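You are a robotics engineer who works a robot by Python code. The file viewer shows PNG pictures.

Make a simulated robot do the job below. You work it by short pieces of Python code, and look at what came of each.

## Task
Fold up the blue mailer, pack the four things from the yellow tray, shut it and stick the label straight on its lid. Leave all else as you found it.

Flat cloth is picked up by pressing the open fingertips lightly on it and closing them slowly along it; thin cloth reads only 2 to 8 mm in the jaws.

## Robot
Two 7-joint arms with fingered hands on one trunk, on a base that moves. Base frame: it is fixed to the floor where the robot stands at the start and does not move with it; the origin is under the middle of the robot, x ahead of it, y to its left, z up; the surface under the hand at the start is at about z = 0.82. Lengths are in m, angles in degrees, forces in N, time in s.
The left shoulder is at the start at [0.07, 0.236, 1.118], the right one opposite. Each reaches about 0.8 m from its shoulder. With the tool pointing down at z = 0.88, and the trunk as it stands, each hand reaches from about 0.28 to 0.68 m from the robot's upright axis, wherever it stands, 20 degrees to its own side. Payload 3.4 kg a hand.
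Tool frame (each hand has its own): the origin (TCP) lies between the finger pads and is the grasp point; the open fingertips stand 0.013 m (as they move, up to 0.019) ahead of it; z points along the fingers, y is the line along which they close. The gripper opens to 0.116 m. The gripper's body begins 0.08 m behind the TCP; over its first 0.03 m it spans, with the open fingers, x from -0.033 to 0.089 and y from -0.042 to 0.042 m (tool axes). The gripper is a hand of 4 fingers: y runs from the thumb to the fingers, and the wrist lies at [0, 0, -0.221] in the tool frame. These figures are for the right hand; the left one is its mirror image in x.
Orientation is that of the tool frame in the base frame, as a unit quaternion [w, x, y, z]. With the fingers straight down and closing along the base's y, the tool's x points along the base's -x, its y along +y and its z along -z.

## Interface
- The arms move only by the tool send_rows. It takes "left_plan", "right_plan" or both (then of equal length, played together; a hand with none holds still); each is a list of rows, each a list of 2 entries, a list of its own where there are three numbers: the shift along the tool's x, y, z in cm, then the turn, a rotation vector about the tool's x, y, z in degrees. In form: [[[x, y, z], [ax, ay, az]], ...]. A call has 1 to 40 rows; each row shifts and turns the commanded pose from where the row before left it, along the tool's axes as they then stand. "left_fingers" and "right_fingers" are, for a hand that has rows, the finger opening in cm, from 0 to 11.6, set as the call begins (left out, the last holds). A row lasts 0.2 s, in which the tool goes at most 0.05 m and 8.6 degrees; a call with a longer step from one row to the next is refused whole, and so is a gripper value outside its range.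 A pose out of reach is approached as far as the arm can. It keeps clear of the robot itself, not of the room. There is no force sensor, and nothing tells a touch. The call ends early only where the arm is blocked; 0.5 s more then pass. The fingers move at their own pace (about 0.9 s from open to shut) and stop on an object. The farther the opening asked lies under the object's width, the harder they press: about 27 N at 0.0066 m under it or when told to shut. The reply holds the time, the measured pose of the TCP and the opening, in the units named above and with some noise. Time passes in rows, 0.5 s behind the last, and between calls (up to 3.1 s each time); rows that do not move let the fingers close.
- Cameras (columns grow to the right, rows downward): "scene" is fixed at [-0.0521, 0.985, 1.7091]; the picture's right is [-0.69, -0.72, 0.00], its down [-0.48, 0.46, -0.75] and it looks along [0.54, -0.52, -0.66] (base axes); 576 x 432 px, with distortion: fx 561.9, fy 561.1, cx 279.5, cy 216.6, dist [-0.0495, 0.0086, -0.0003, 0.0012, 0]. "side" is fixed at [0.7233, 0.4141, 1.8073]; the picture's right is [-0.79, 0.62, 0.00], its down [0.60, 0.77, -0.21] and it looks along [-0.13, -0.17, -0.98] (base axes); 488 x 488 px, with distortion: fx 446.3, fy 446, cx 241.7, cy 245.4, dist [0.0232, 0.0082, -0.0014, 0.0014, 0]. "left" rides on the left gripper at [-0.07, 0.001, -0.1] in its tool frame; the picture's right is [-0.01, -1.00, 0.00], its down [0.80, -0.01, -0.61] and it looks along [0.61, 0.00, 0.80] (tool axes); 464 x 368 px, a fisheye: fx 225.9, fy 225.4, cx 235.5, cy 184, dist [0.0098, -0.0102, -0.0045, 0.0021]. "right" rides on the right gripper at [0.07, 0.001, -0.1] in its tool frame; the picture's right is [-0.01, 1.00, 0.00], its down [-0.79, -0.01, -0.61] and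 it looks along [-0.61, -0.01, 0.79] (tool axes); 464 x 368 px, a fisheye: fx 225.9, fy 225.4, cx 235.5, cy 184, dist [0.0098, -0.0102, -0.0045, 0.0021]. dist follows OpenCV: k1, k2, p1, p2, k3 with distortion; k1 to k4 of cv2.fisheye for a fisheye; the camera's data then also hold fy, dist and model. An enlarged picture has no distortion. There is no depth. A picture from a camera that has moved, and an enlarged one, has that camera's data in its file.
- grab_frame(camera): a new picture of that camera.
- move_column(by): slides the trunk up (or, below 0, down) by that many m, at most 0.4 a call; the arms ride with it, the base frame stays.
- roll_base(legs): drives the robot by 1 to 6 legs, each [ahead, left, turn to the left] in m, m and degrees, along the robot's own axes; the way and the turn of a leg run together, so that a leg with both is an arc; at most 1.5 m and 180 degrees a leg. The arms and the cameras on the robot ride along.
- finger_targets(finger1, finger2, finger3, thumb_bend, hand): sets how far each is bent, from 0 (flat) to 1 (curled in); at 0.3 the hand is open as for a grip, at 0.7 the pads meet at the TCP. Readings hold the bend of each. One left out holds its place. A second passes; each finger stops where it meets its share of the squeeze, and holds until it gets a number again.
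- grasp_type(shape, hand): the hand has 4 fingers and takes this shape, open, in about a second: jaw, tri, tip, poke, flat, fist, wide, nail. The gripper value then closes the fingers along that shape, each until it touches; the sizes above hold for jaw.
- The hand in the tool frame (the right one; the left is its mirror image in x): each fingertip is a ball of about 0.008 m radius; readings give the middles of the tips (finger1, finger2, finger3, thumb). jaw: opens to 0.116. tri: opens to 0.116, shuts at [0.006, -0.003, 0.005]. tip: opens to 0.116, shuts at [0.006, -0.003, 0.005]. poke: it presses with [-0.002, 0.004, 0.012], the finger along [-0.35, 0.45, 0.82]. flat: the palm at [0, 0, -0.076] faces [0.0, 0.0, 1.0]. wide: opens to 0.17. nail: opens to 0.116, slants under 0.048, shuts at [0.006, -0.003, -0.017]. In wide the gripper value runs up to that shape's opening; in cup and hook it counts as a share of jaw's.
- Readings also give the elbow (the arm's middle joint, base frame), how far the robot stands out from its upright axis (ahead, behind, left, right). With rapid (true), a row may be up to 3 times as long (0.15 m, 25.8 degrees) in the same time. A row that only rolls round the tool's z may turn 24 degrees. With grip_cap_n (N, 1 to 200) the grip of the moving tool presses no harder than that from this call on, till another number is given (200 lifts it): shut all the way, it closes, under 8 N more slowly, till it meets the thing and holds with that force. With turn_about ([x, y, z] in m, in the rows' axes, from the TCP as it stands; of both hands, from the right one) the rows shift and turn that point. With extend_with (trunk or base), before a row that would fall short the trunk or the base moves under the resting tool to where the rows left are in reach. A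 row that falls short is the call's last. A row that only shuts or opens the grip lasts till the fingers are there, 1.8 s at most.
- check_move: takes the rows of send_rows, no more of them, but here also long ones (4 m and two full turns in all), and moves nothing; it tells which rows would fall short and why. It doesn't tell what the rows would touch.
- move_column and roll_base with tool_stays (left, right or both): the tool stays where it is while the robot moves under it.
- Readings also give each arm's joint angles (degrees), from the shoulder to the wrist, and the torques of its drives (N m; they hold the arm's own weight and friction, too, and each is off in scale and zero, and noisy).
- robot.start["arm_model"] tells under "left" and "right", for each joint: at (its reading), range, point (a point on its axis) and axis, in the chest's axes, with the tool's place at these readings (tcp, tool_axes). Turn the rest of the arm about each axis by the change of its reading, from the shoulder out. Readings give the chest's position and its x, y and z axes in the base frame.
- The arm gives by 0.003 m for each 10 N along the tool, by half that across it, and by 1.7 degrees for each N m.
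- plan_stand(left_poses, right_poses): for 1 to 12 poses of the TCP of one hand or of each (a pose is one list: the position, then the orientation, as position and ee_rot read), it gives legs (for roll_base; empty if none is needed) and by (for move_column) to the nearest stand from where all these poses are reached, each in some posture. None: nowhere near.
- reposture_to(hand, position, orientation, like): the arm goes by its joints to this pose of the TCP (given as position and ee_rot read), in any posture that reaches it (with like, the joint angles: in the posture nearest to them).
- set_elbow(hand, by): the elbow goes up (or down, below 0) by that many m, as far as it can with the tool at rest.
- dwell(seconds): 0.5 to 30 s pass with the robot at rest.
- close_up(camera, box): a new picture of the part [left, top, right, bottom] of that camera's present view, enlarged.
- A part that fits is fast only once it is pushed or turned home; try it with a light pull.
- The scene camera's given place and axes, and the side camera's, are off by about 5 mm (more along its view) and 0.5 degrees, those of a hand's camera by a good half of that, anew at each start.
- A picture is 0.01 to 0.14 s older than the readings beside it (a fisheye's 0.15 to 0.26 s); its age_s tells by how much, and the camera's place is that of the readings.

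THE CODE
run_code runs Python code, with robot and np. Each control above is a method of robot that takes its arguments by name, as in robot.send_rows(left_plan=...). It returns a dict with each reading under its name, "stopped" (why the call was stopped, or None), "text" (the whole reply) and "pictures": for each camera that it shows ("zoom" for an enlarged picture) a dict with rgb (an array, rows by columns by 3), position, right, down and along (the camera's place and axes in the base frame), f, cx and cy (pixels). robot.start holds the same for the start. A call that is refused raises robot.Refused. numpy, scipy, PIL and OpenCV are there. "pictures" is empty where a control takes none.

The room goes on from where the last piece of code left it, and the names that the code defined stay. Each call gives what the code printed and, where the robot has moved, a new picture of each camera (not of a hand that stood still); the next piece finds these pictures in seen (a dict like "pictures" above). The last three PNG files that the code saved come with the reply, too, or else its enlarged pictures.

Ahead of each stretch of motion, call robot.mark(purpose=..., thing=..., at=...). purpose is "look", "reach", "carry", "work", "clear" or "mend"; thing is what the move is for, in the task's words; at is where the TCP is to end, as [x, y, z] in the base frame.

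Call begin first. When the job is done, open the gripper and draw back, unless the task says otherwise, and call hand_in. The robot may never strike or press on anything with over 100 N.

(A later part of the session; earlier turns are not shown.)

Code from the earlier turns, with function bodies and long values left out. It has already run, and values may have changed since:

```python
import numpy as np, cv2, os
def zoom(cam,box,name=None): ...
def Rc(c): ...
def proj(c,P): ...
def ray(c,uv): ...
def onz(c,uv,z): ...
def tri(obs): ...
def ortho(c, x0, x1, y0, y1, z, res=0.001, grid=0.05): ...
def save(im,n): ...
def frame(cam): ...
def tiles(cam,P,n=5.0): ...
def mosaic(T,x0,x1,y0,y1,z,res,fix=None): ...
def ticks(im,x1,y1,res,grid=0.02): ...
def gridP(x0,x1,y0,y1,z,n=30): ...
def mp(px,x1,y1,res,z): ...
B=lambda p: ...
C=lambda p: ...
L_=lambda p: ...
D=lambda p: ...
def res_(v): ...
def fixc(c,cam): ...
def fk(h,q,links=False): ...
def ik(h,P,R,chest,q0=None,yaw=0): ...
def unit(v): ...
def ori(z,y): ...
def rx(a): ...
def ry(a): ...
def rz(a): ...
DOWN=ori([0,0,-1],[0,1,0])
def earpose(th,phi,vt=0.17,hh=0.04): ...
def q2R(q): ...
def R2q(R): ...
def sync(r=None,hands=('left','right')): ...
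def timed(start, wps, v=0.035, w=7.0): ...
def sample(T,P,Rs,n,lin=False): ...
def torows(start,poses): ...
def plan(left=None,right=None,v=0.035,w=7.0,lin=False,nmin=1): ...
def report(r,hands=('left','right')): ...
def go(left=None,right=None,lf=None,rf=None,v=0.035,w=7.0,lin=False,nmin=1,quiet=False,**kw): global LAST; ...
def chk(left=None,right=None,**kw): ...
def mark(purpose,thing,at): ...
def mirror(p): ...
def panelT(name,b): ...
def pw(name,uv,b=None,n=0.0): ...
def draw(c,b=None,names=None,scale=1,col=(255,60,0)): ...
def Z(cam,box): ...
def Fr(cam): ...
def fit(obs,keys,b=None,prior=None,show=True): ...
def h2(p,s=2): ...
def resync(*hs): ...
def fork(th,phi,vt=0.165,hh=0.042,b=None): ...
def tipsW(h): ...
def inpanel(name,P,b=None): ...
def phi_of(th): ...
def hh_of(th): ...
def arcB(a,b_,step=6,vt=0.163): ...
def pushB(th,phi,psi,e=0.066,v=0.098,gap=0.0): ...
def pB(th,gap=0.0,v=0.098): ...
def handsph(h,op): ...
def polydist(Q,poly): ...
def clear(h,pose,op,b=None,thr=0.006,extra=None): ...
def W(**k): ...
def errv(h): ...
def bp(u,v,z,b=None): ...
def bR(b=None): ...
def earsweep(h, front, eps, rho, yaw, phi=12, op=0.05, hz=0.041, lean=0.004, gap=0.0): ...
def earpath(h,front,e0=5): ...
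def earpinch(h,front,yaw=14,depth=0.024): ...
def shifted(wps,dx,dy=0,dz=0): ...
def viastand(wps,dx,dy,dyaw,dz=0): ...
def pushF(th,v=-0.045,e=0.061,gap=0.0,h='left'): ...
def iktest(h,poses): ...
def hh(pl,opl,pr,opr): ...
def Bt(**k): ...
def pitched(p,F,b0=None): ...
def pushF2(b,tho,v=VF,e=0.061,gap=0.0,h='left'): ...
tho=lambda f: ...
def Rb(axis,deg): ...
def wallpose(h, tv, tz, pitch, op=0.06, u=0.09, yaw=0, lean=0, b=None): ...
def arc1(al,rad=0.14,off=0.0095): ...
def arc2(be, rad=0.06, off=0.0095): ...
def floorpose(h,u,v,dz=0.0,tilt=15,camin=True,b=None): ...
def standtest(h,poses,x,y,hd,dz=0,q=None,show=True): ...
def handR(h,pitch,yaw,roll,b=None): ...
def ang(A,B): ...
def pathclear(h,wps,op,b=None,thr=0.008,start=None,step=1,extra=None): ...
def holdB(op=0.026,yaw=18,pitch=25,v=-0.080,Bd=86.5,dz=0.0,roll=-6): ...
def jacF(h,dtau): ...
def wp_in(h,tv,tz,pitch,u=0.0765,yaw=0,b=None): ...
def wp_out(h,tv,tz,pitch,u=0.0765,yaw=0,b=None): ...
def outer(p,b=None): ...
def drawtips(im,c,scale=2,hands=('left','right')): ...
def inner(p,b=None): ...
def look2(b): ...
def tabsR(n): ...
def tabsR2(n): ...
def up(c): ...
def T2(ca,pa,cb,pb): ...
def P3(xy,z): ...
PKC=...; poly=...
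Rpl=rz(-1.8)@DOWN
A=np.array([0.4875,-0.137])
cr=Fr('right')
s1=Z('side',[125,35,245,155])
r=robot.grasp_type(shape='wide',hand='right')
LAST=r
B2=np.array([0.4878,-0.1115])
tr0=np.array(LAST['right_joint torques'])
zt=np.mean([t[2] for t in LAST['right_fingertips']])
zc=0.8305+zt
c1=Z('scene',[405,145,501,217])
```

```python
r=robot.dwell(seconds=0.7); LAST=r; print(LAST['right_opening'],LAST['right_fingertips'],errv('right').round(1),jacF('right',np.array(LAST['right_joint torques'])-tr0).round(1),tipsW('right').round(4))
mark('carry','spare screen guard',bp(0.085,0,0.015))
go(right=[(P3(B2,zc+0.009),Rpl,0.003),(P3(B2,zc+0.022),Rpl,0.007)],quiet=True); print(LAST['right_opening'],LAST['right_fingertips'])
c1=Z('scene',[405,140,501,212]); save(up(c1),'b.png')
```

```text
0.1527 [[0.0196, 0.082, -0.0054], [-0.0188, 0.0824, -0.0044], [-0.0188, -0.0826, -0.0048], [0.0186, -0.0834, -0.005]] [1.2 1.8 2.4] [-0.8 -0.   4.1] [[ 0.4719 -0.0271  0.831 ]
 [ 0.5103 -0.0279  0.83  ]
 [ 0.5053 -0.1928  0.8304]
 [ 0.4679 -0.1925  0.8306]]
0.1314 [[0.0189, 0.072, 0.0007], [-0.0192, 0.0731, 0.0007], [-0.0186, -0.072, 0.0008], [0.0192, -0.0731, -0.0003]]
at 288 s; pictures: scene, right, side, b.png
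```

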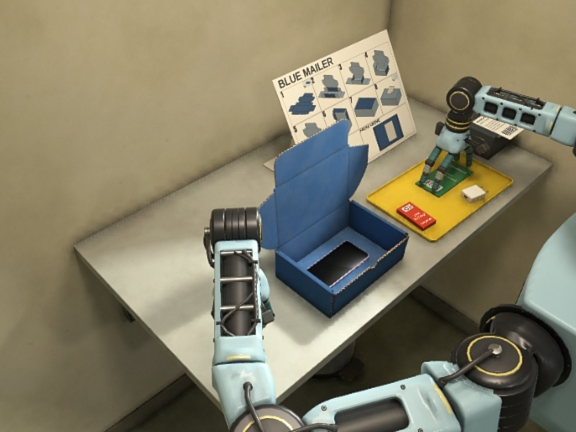

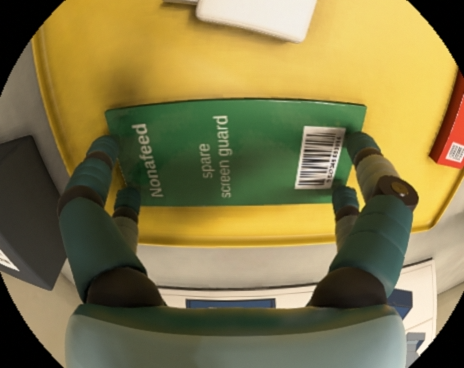

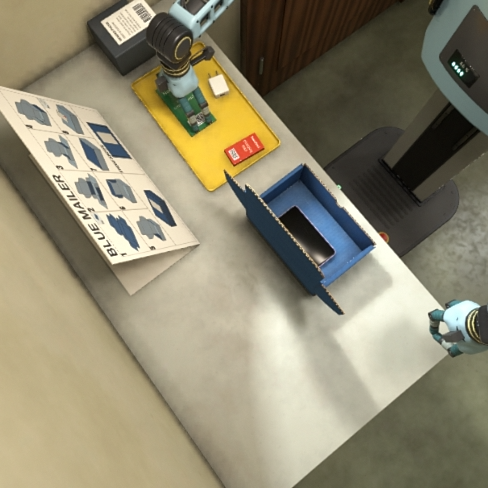

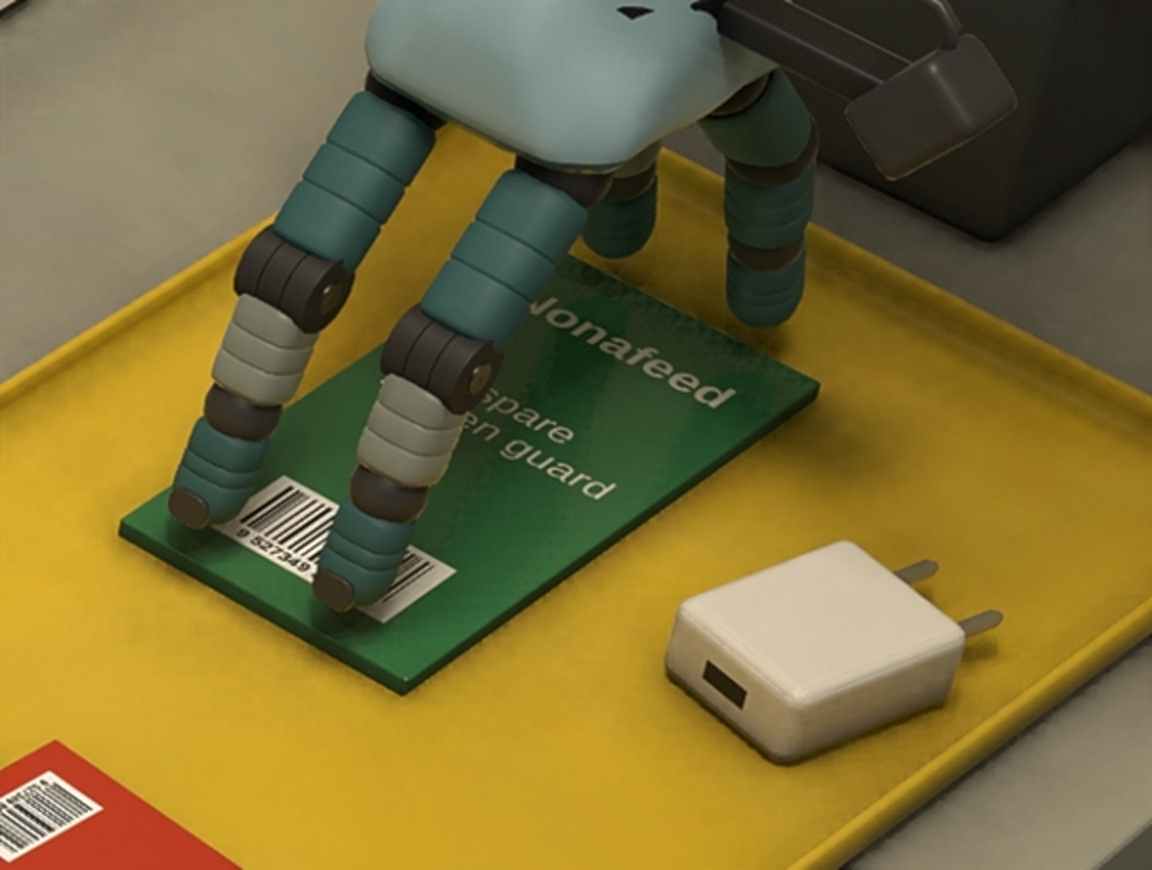

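```python
a=Z('right',[0,0,130,130]); b_=Z('scene',[440,130,536,202]); c_=Z('scene',[395,190,491,262])
save(up(a),'a.png'); save(up(b_),'b.png'); save(up(c_),'c.png')
```

```text
at 288 s; pictures: a.png, b.png, c.png
```

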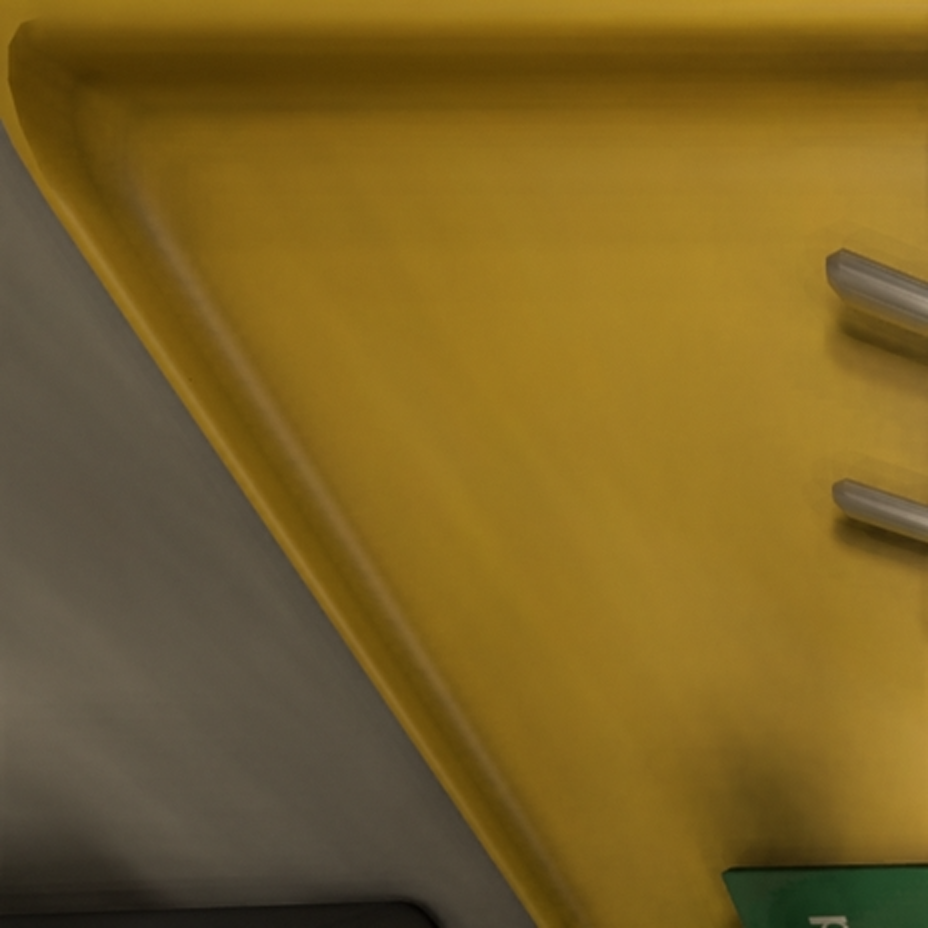

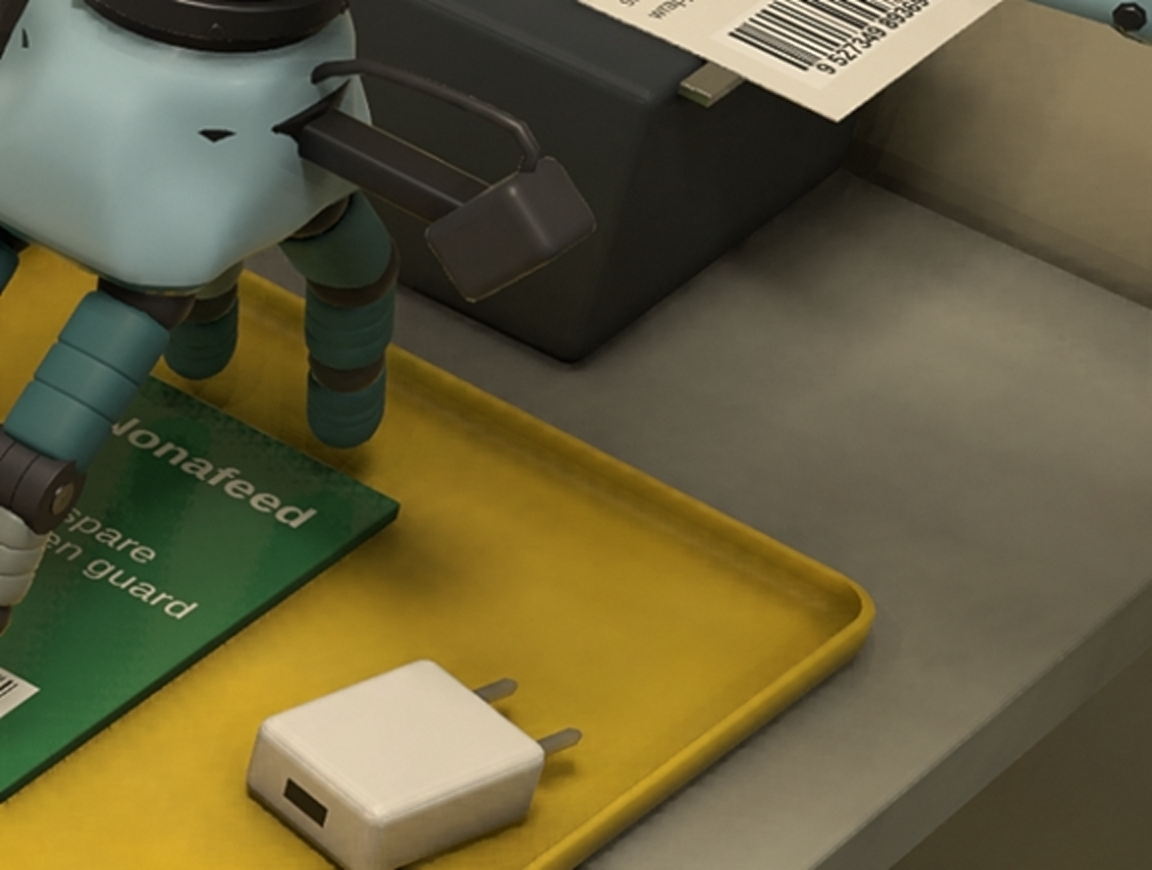

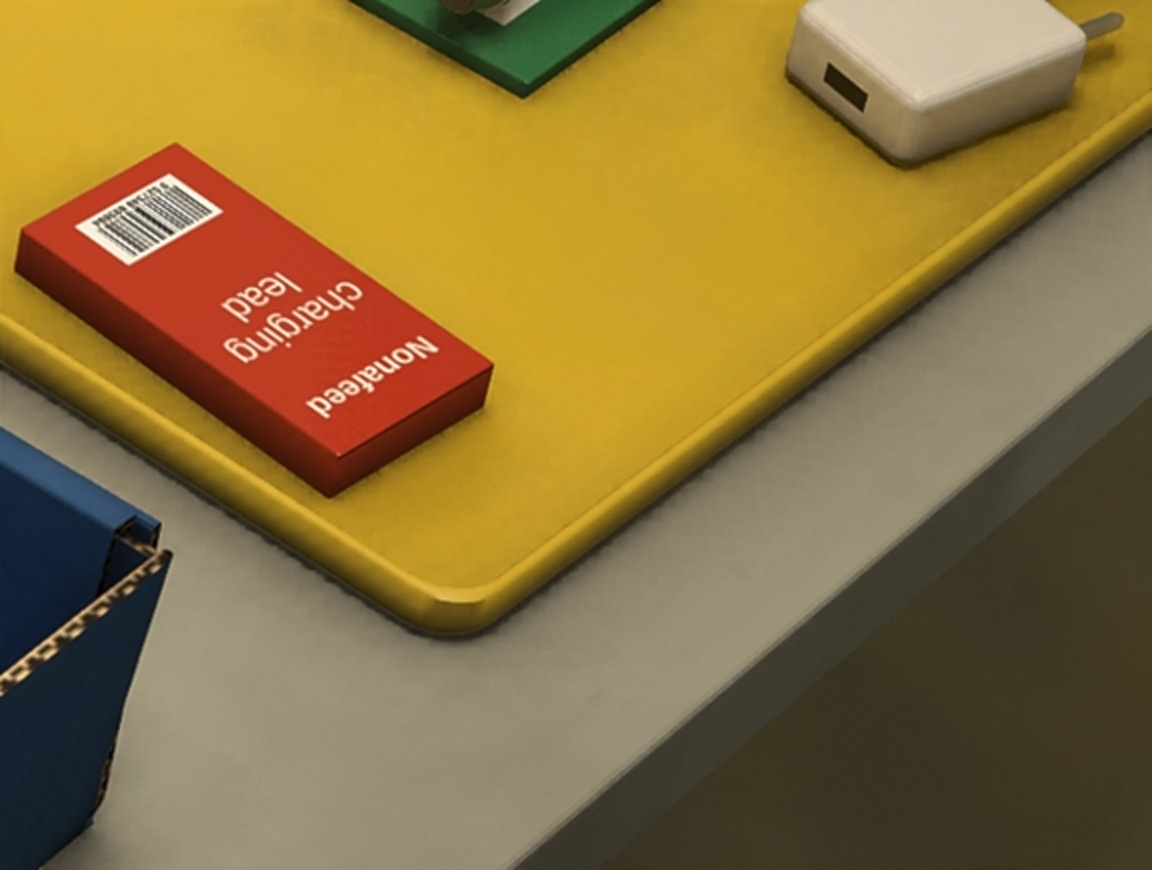

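```python
def levelR(az,p):
    # right hand pointing at azimuth az (deg from +x), pitched down p, camera up
    a,f=np.radians([az,p]); z=np.array([np.cos(a)*np.cos(f),np.sin(a)*np.cos(f),-np.sin(f)]); up_=unit(np.array([0,0,1.])-z*z[2]); return np.stack([up_,np.cross(z,up_),z],1)
def lowpose(c,az,p): R=levelR(az,p); return np.array(c)-R@[-0.019,0,0.005],R
for az in(-92,):
    poses=[(np.array([0.487,-0.11,0.86]),rz(45)@DOWN)]+[lowpose([0.487,-0.112,z],az,p) for p,z in[(80,0.86),(60,0.86),(40,0.85),(18,0.831)]]
    iktest('right',poses); chk(right=poses)
for az in(88,45,0):
    print(az); iktest('right',[lowpose([0.47,-0.03,z],az,p) for p,z in[(80,0.86),(50,0.86),(18,0.831)]])
```

```text
[ 0.487 -0.11   0.86 ] [  83.   62.  -87.   75.   88.  -86. -122.] 0.0 elbow [ 0.19 -0.15  1.1 ] wrist [ 0.49 -0.11  1.08]
[ 0.486 -0.13   0.868] [  89.   61.  -95.   77.   81.  -87. -161.] 0.0 elbow [ 0.19 -0.15  1.12] wrist [ 0.49 -0.09  1.09]
[ 0.487 -0.126  0.874] [  95.   54. -107.   83.   69.  -93. -148.] 0.0 elbow [ 0.21 -0.13  1.13] wrist [ 0.49 -0.02  1.07]
[ 0.487 -0.12   0.868] [  95.   43. -118.   82.   59. -100. -137.] 0.0 elbow [ 0.25 -0.09  1.13] wrist [0.49 0.05 1.01]
[ 0.487 -0.113  0.851] [  87.   29. -126.   71.   51. -109. -131.] 0.0 elbow [ 0.28 -0.04  1.09] wrist [0.49 0.1  0.92]
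22 every row is in reach
right fingertips at the last pose, as now bent (base frame): [[0.414, -0.117, 0.869], [0.414, -0.105, 0.833], [0.559, -0.11, 0.833], [0.559, -0.121, 0.869]]
88
[ 0.471 -0.012  0.868] [ 71.  61. -70.  88.  90. -88.  26.] 0.0 elbow [ 0.18 -0.15  1.08] wrist [ 0.47 -0.05  1.09]
[ 0.47  -0.019  0.876] [ 57.  63. -56.  72. 115. -85.   4.] 0.0 elbow [ 0.16 -0.16  1.06] wrist [ 0.47 -0.16  1.05]
[ 0.47  -0.029  0.851] [  48.   44.  -34.   31.  121. -106.  -19.] 0.0 elbow [ 0.2 -0.1  1. ] wrist [ 0.46 -0.24  0.92]
45
[ 0.483 -0.017  0.868] [ 64.  62. -62.  92.  81. -85.  71.] 0.0 elbow [ 0.17 -0.15  1.07] wrist [ 0.46 -0.04  1.09]
[ 0.478 -0.022  0.876] [ 34.  82. -43. 103. 104. -49.  54.] 0.0 elbow [ 0.08 -0.19  1.08] wrist [ 0.38 -0.12  1.05]
[ 0.471 -0.029  0.851] [-13.  51.  10.  94. 120. -50.  12.] 0.0 elbow [ 0.02 -0.14  0.95] wrist [ 0.32 -0.18  0.92]
0
[ 0.488 -0.03   0.868] [ 70.  64. -71.  95.  76. -83. 120.] 0.0 elbow [ 0.17 -0.16  1.08] wrist [ 0.45 -0.03  1.09]
[ 0.481 -0.03   0.876] [ 32.  81. -43. 121.  49. -54. 138.] 0.0 elbow [ 0.08 -0.19  1.08] wrist [ 0.34 -0.03  1.05]
[ 0.471 -0.03   0.851] [-24.  24.  12. 124.  19. -30.  98.] 0.0 elbow [-0.04 -0.04  0.88] wrist [ 0.26 -0.03  0.92]
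at 288 s; pictures: scene, side
```

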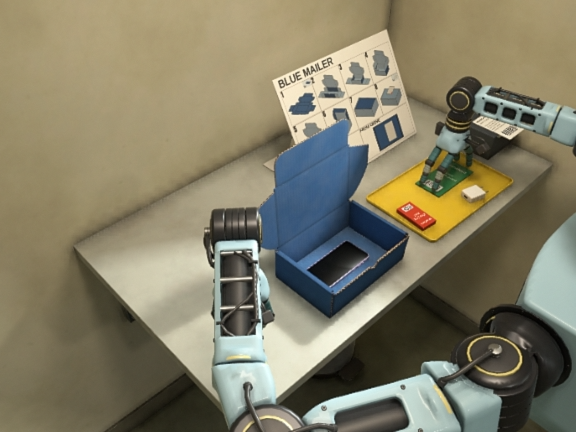

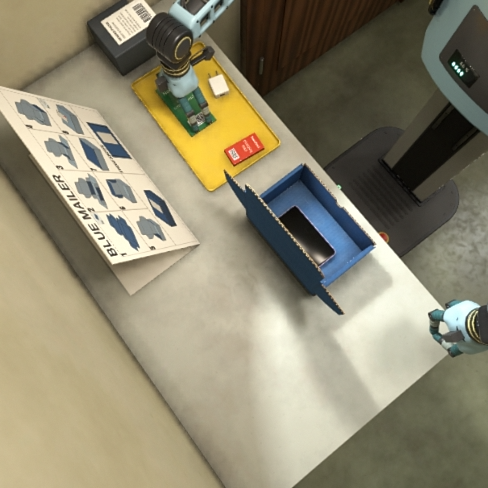

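```python
AZ=-92.0; CP=np.array([0.4865,-0.155])
wp=[(np.array([0.488,-0.115,0.868]),rz(22)@DOWN),lowpose([0.487,-0.125,0.868],-130,68),lowpose([0.487,-0.14,0.862],-102,42),lowpose([CP[0],CP[1],0.842],AZ,18)]
EX=dict(chg=(np.array([0.371,-0.123,0.82]),np.array([0.419,-0.07,0.844])),red=(np.array([0.40,0.04,0.82]),np.array([0.49,0.095,0.835])),rimfar=(np.array([0.562,-0.235,0.82]),np.array([0.57,0.105,0.835])),disp=(np.array([0.41,-0.38,0.82]),np.array([0.57,-0.265,0.93])),floor=(np.array([0.36,-0.235,0.82]),np.array([0.57,0.105,0.8237])),pack=(np.array([0.45,-0.187,0.82]),np.array([0.523,-0.036,0.828])))
resync('right'); pathclear('right',wp,0.085,extra=EX); r=chk(right=wp)
print(clear('right',lowpose([CP[0],CP[1],0.8307],AZ,18),0.084,extra=EX))
```

```text
right 17 [ 0.093 -0.471  0.04 ] ['chg/f2kn 8']
18 every row is in reach
right fingertips at the last pose, as now bent (base frame): [[0.415, -0.162, 0.881], [0.414, -0.15, 0.844], [0.559, -0.155, 0.844], [0.56, -0.166, 0.881]]
['table/f2tip 2', 'chg/f2kn 3', 'floor/f2tip -1', 'pack/box 3']
at 288 s; pictures: scene, side
```

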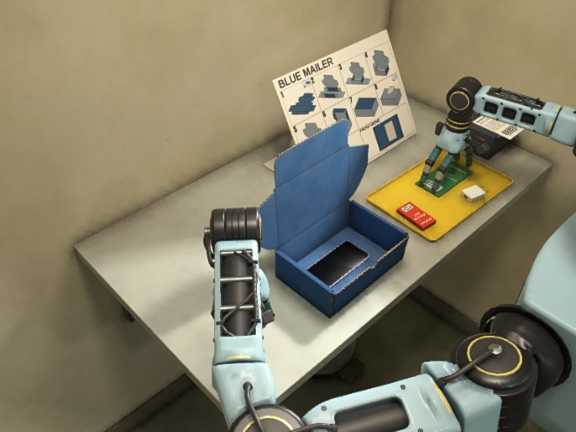

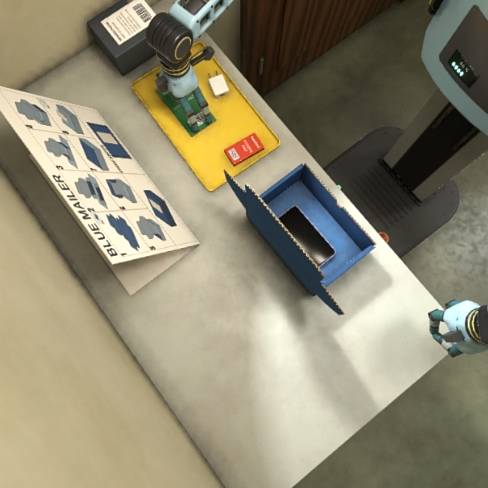

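```python
mark('mend','spare screen guard',lowpose([CP[0],CP[1],0.831],AZ,18)[0])
go(right=wp,rf=8.4,grip_cap_n=200); print(LAST['right_fingertips'],tipsW('right').round(4))
c1=Z('scene',[405,135,501,207]); save(drawtips(up(c1),c1),'b.png'); s1=Z('side',[145,55,245,155]); save(drawtips(up(s1),s1),'a.png')
cr=Fr('right'); save(poly(up(cr),cr,PKC+[0.002,0.0275,0]),'c.png')
```

```text
rows 18
t 293.2 stopped None
  left [0.4078 0.6316 0.9502] err mm [-0.1 -0.1 -0.7] deg [ 0.1 -0.1  0. ] open 0.0001 q [80, 70, -69, 110, 90, -102, -64]
  right [ 0.4863 -0.1569  0.8621] err mm [-0.2 -0.8  0.5] deg [0.  0.3 0. ] open 0.0842 q [80, 40, -109, 74, 34, -112, -140]
[[0.0191, 0.0499, 0.0053], [-0.0191, 0.0498, 0.0051], [-0.0193, -0.0496, 0.0054], [0.0193, -0.0502, 0.0049]] [[ 0.4361 -0.1661  0.8789]
 [ 0.4365 -0.1541  0.8426]
 [ 0.5358 -0.1578  0.8419]
 [ 0.5362 -0.1693  0.8787]]
at 293 s; pictures: scene, right, side, b.png, a.png, c.png
```

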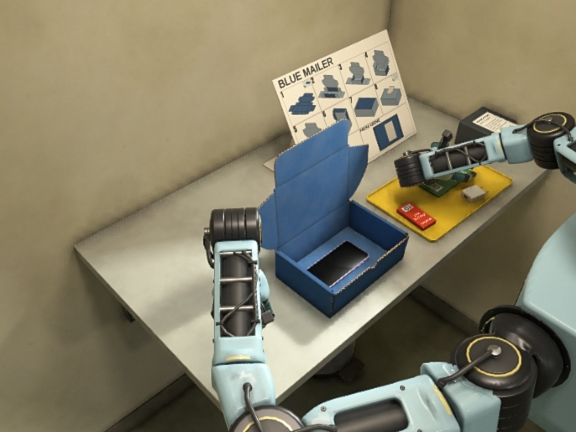

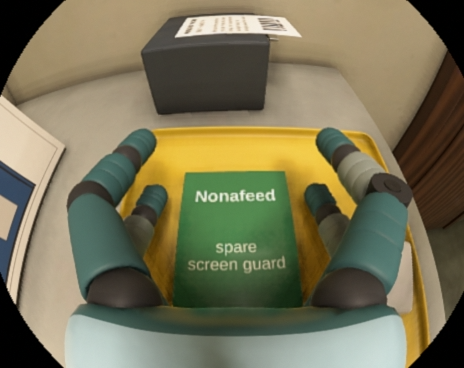

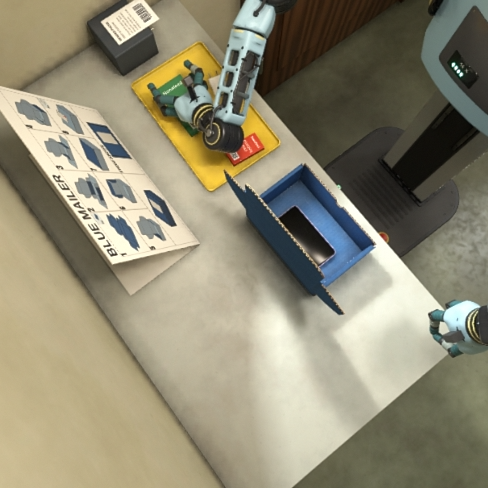

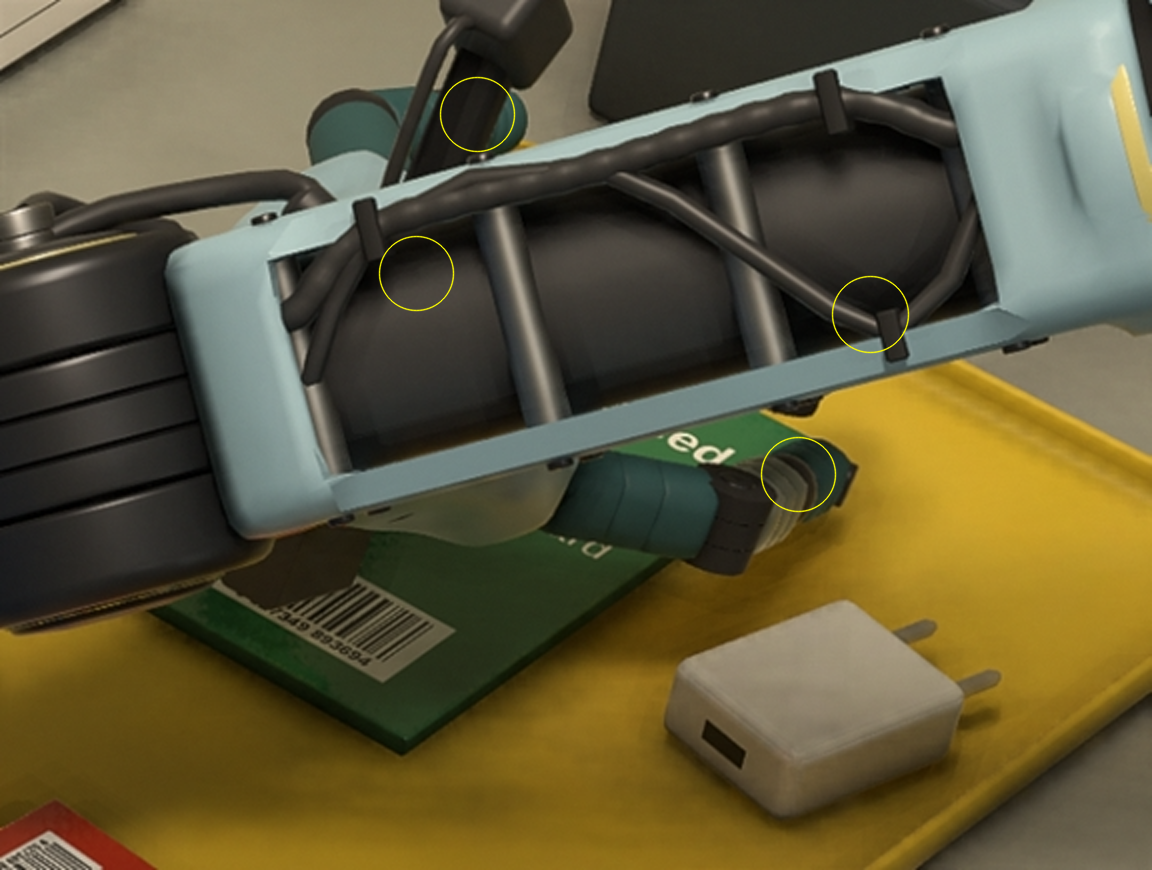

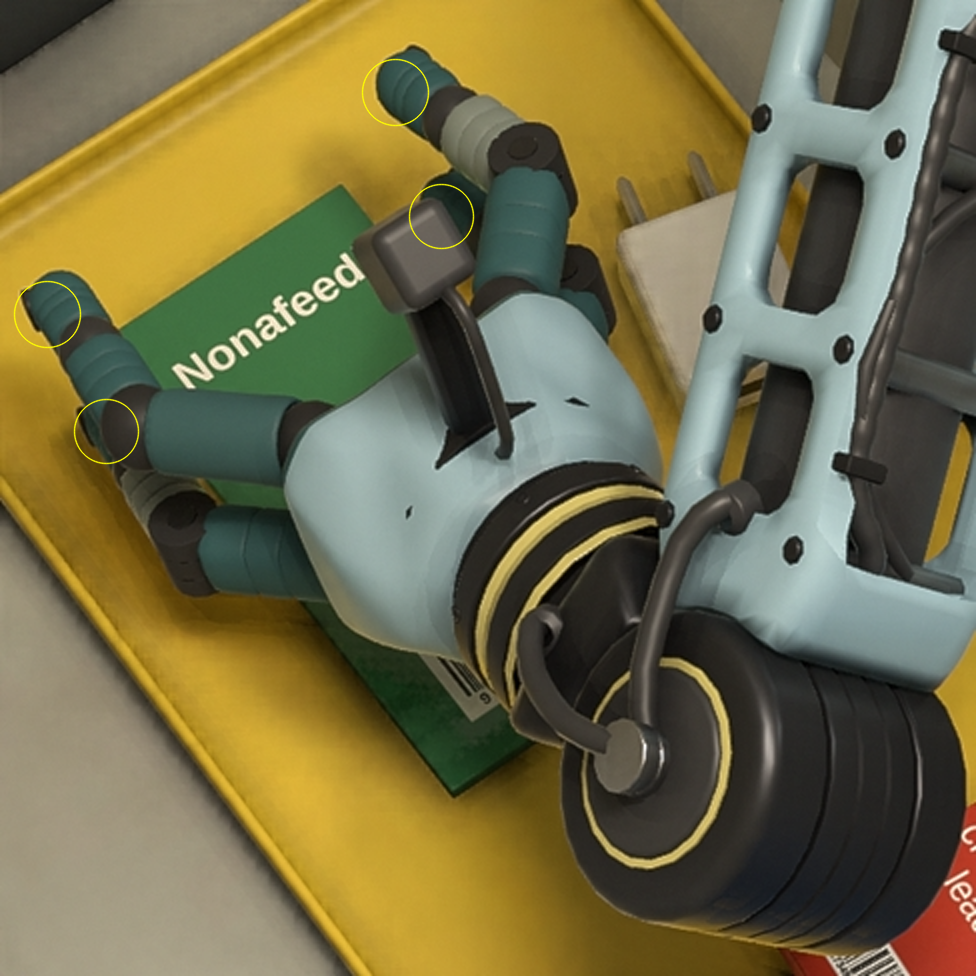

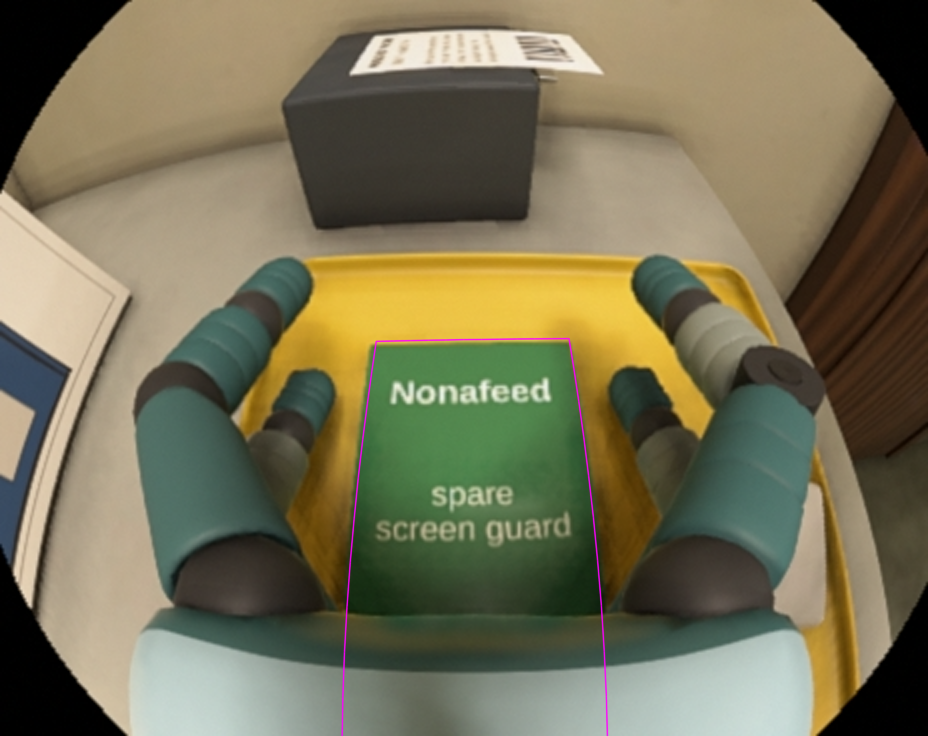

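```python
LBL_R=Z('right',[140,0,320,125]); save(up(LBL_R),'c.png')
tr0=np.array(LAST['right_joint torques']); G=lowpose([CP[0],CP[1],0.8288],AZ,18)
mark('mend','spare screen guard',G[0])
go(right=[G+(0.004,)],rf=7.9,quiet=True); print(errv('right').round(1),jacF('right',np.array(LAST['right_joint torques'])-tr0).round(1),tipsW('right').round(4),LAST['right_fingertips'])
go(right=[G],rf=6.0,grip_cap_n=9,nmin=7,quiet=True); print(errv('right').round(1),jacF('right',np.array(LAST['right_joint torques'])-tr0).round(1),tipsW('right').round(4),LAST['right_fingertips'])
c1=Z('scene',[425,145,521,217]); save(up(c1),'b.png'); save(up(Z('right',[130,130,340,260])),'a.png')
```

```text
[ 0.8 -2.5  2.5] [-1.2  0.   2.5] [[ 0.4405 -0.1672  0.8676]
 [ 0.4385 -0.1555  0.8319]
 [ 0.535  -0.1595  0.8309]
 [ 0.5353 -0.1708  0.8676]] [[0.0189, 0.0465, 0.0047], [-0.0187, 0.0488, 0.0046], [-0.0191, -0.0478, 0.0053], [0.0193, -0.0483, 0.0048]]
[ 0.2 -0.1  1.3] [-0.2  0.3  3.2] [[ 0.448  -0.1657  0.8672]
 [ 0.4459 -0.1535  0.8297]
 [ 0.5291 -0.1568  0.83  ]
 [ 0.5245 -0.168   0.8655]] [[0.0199, 0.0384, 0.0049], [-0.0195, 0.0408, 0.0049], [-0.0189, -0.0424, 0.0053], [0.0184, -0.0381, 0.0051]]
at 297 s; pictures: scene, right, side, c.png, b.png, a.png
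```

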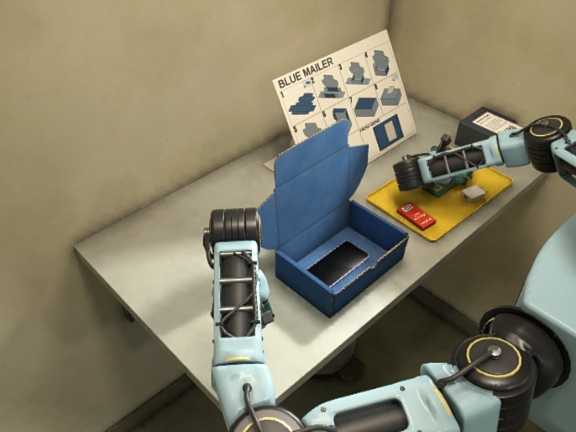

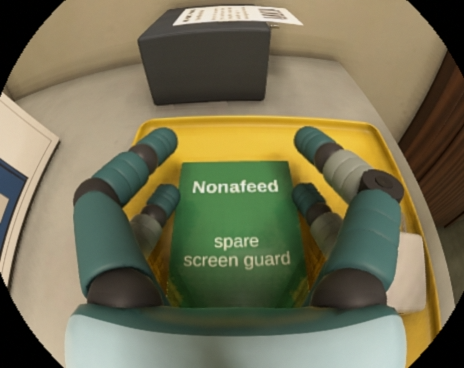

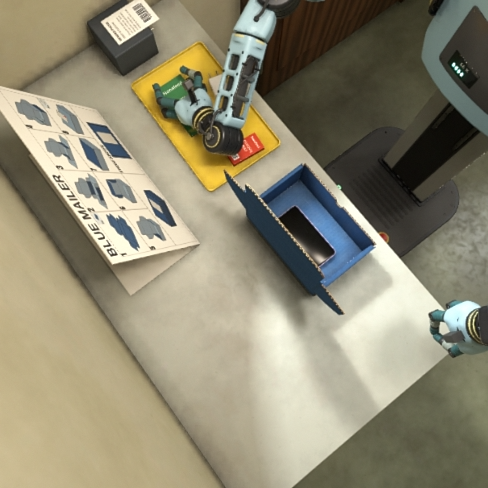

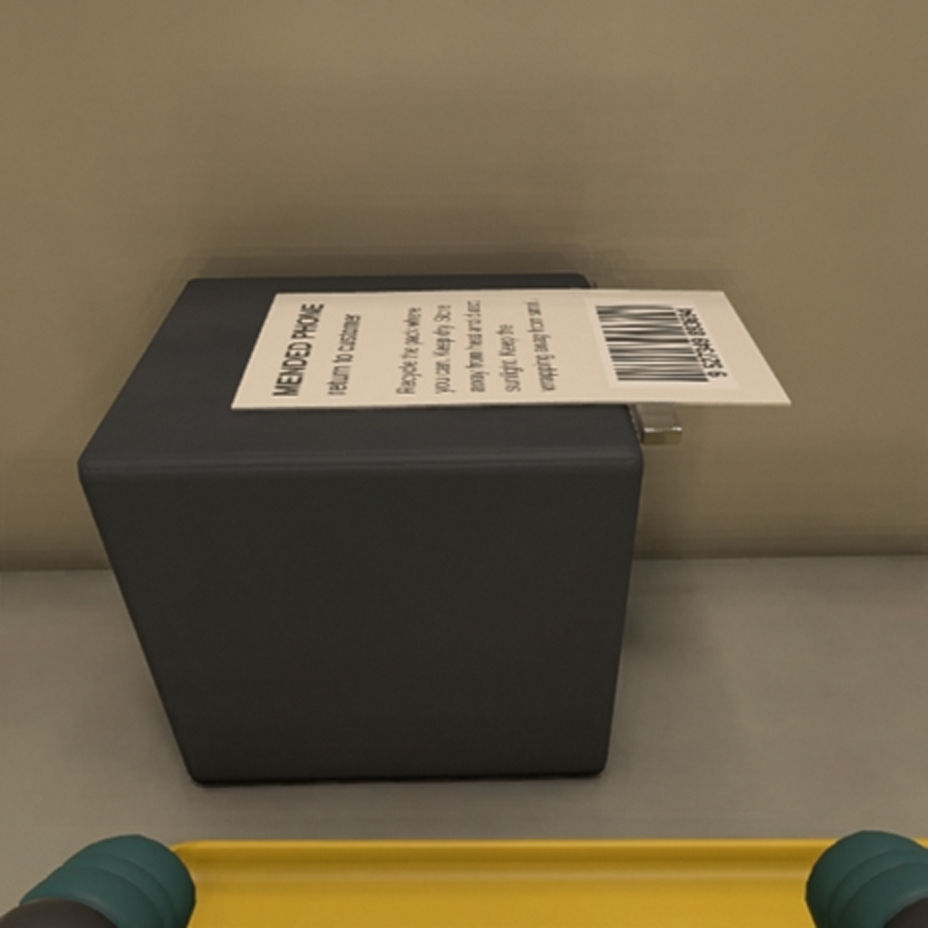

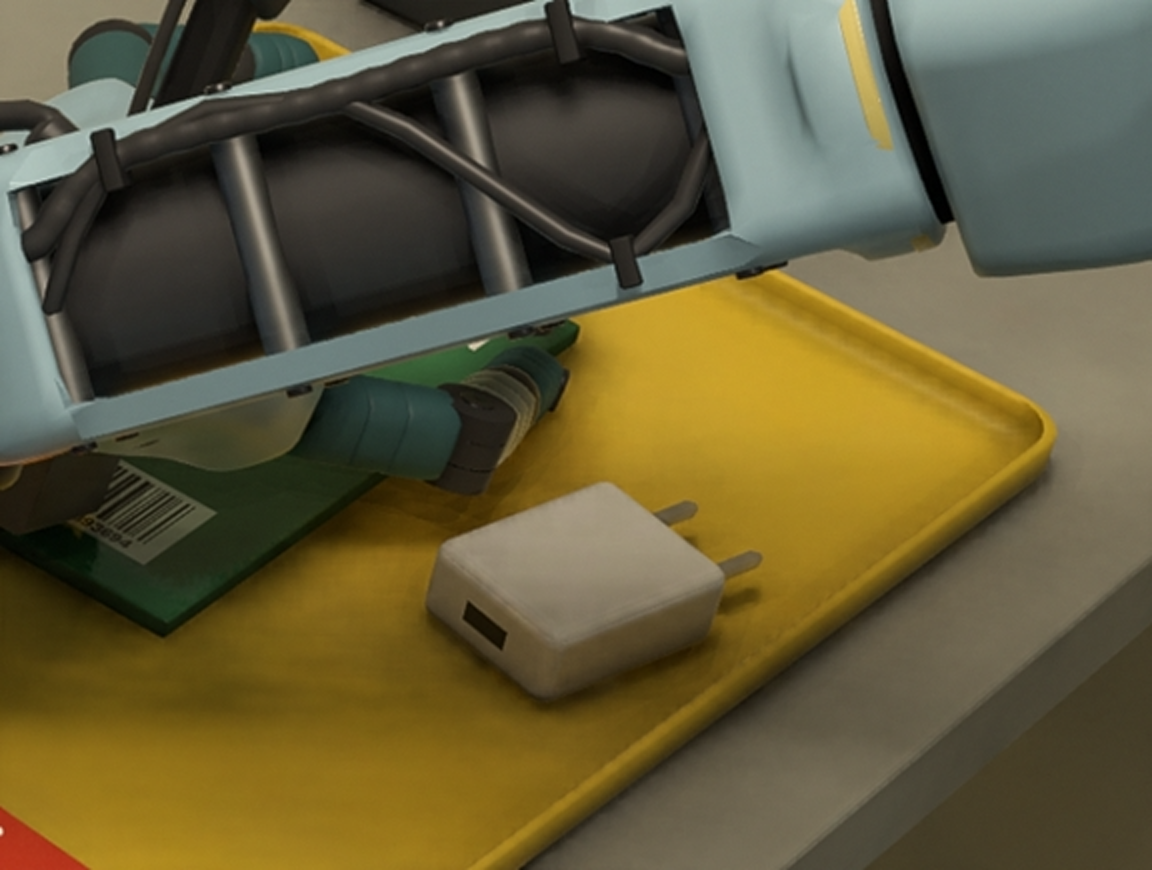

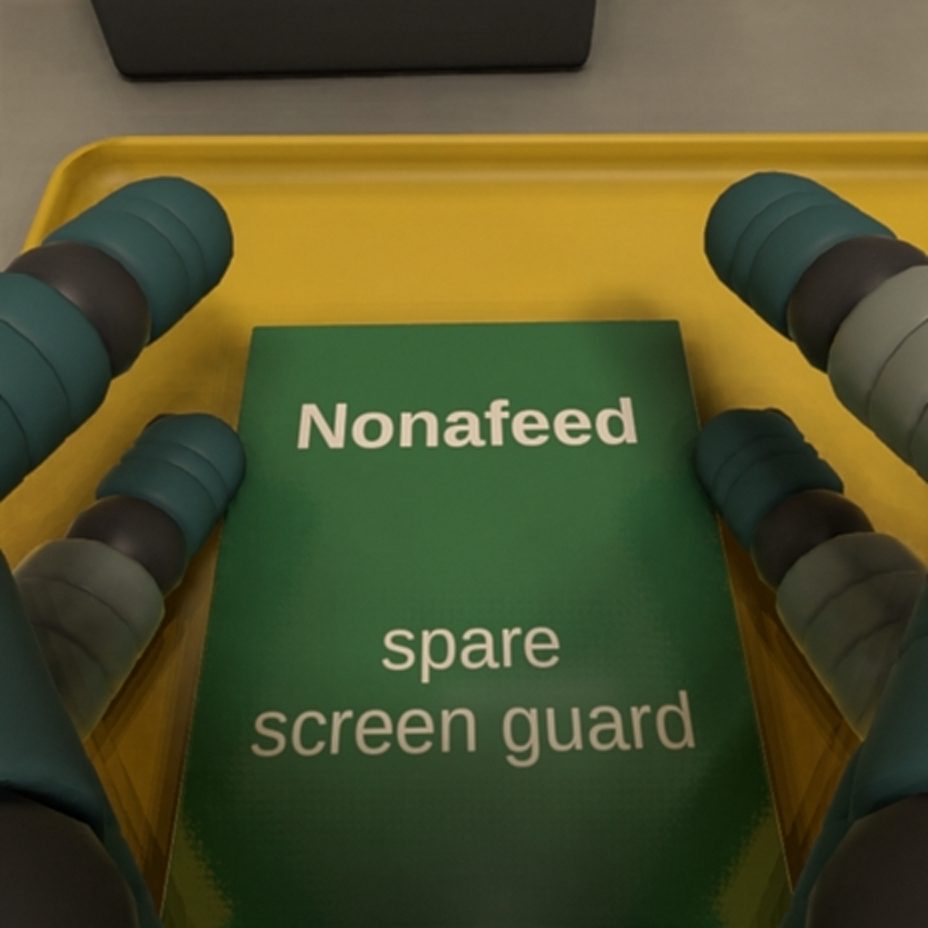

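```python
G1=lowpose([CP[0],CP[1],0.836],AZ,18); G2=lowpose([CP[0],CP[1]+0.001,0.8465],AZ,18)
mark('mend','spare screen guard',G2[0])
go(right=[G1+(0.0025,),G2+(0.005,)],quiet=True); print(errv('right').round(1),tipsW('right').round(4),LAST['right_fingertips'])
c1=Z('scene',[425,145,521,217]); save(up(c1),'b.png'); save(up(Z('right',[130,130,340,260])),'a.png')
```

```text
[ 1.4 -1.5  1.3] [[ 0.4492 -0.1662  0.885 ]
 [ 0.4518 -0.154   0.8475]
 [ 0.524  -0.157   0.8482]
 [ 0.5257 -0.1684  0.8831]] [[0.0199, 0.0384, 0.0049], [-0.0195, 0.0361, 0.0049], [-0.0183, -0.0362, 0.0052], [0.0184, -0.0381, 0.0051]]
at 299 s; pictures: scene, right, side, b.png, a.png
```

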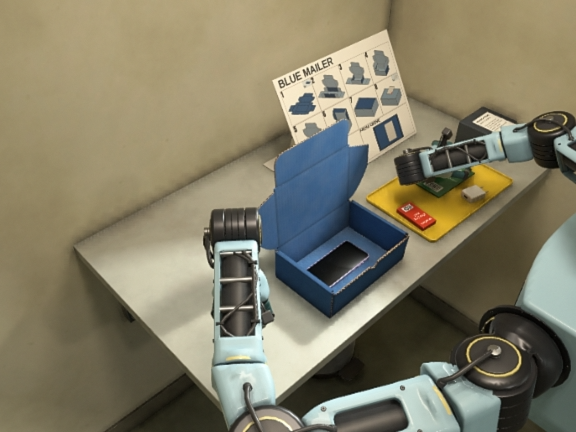

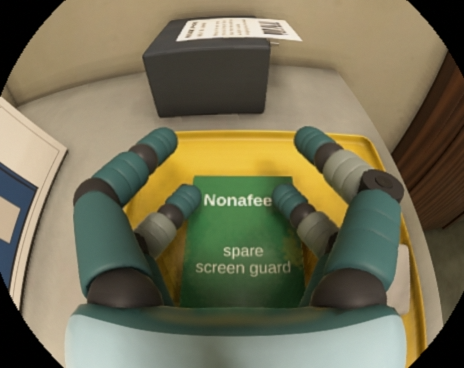

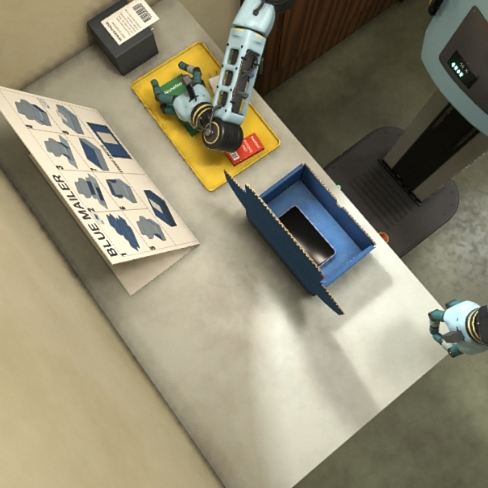

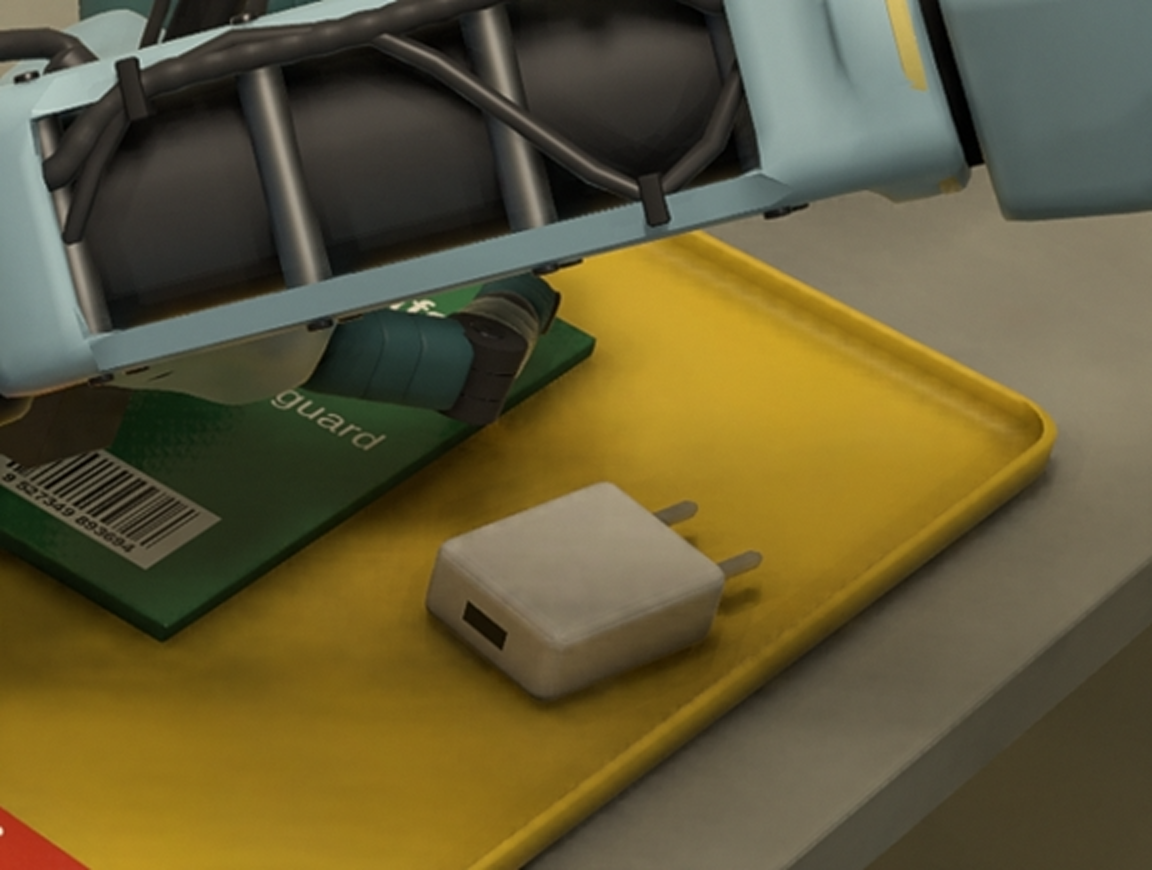

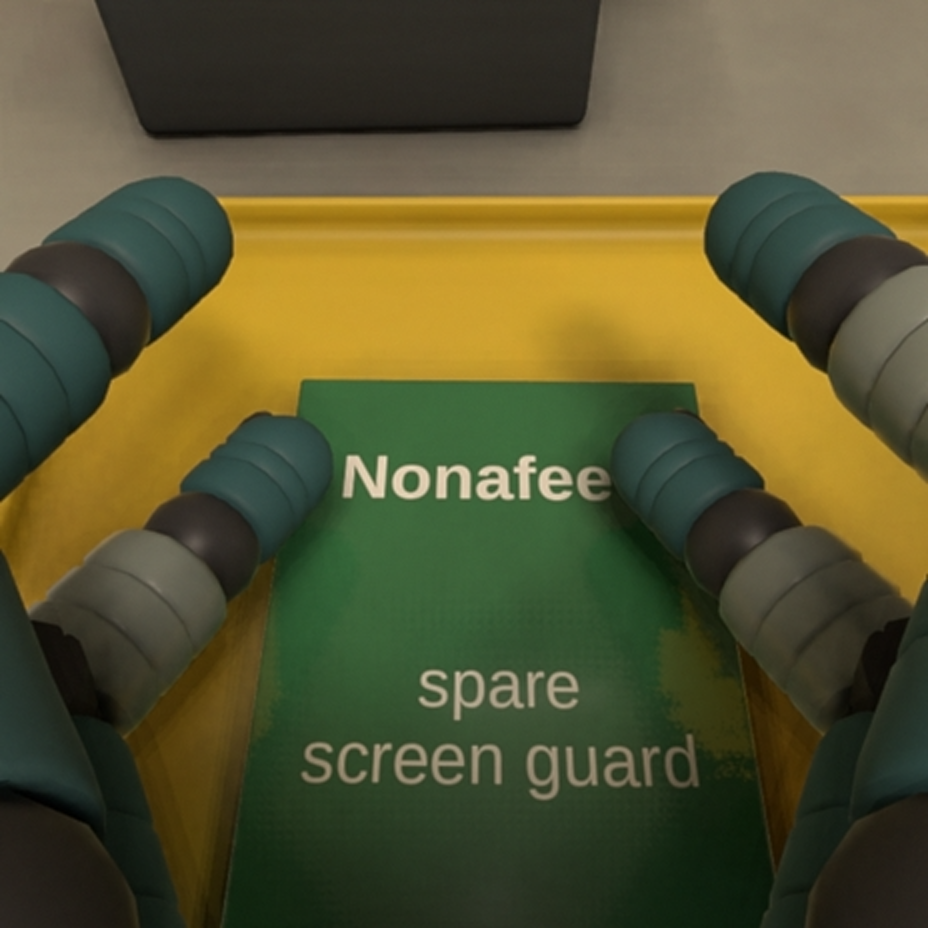

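```python
zr=Z('right',[130,100,340,260]); save(up(zr),'a.png'); s1=Z('side',[125,35,215,125]); save(up(s1),'b.png'); c1=Z('scene',[440,135,536,207]); save(up(c1),'c.png')
```

```text
at 299 s; pictures: a.png, b.png, c.png
```

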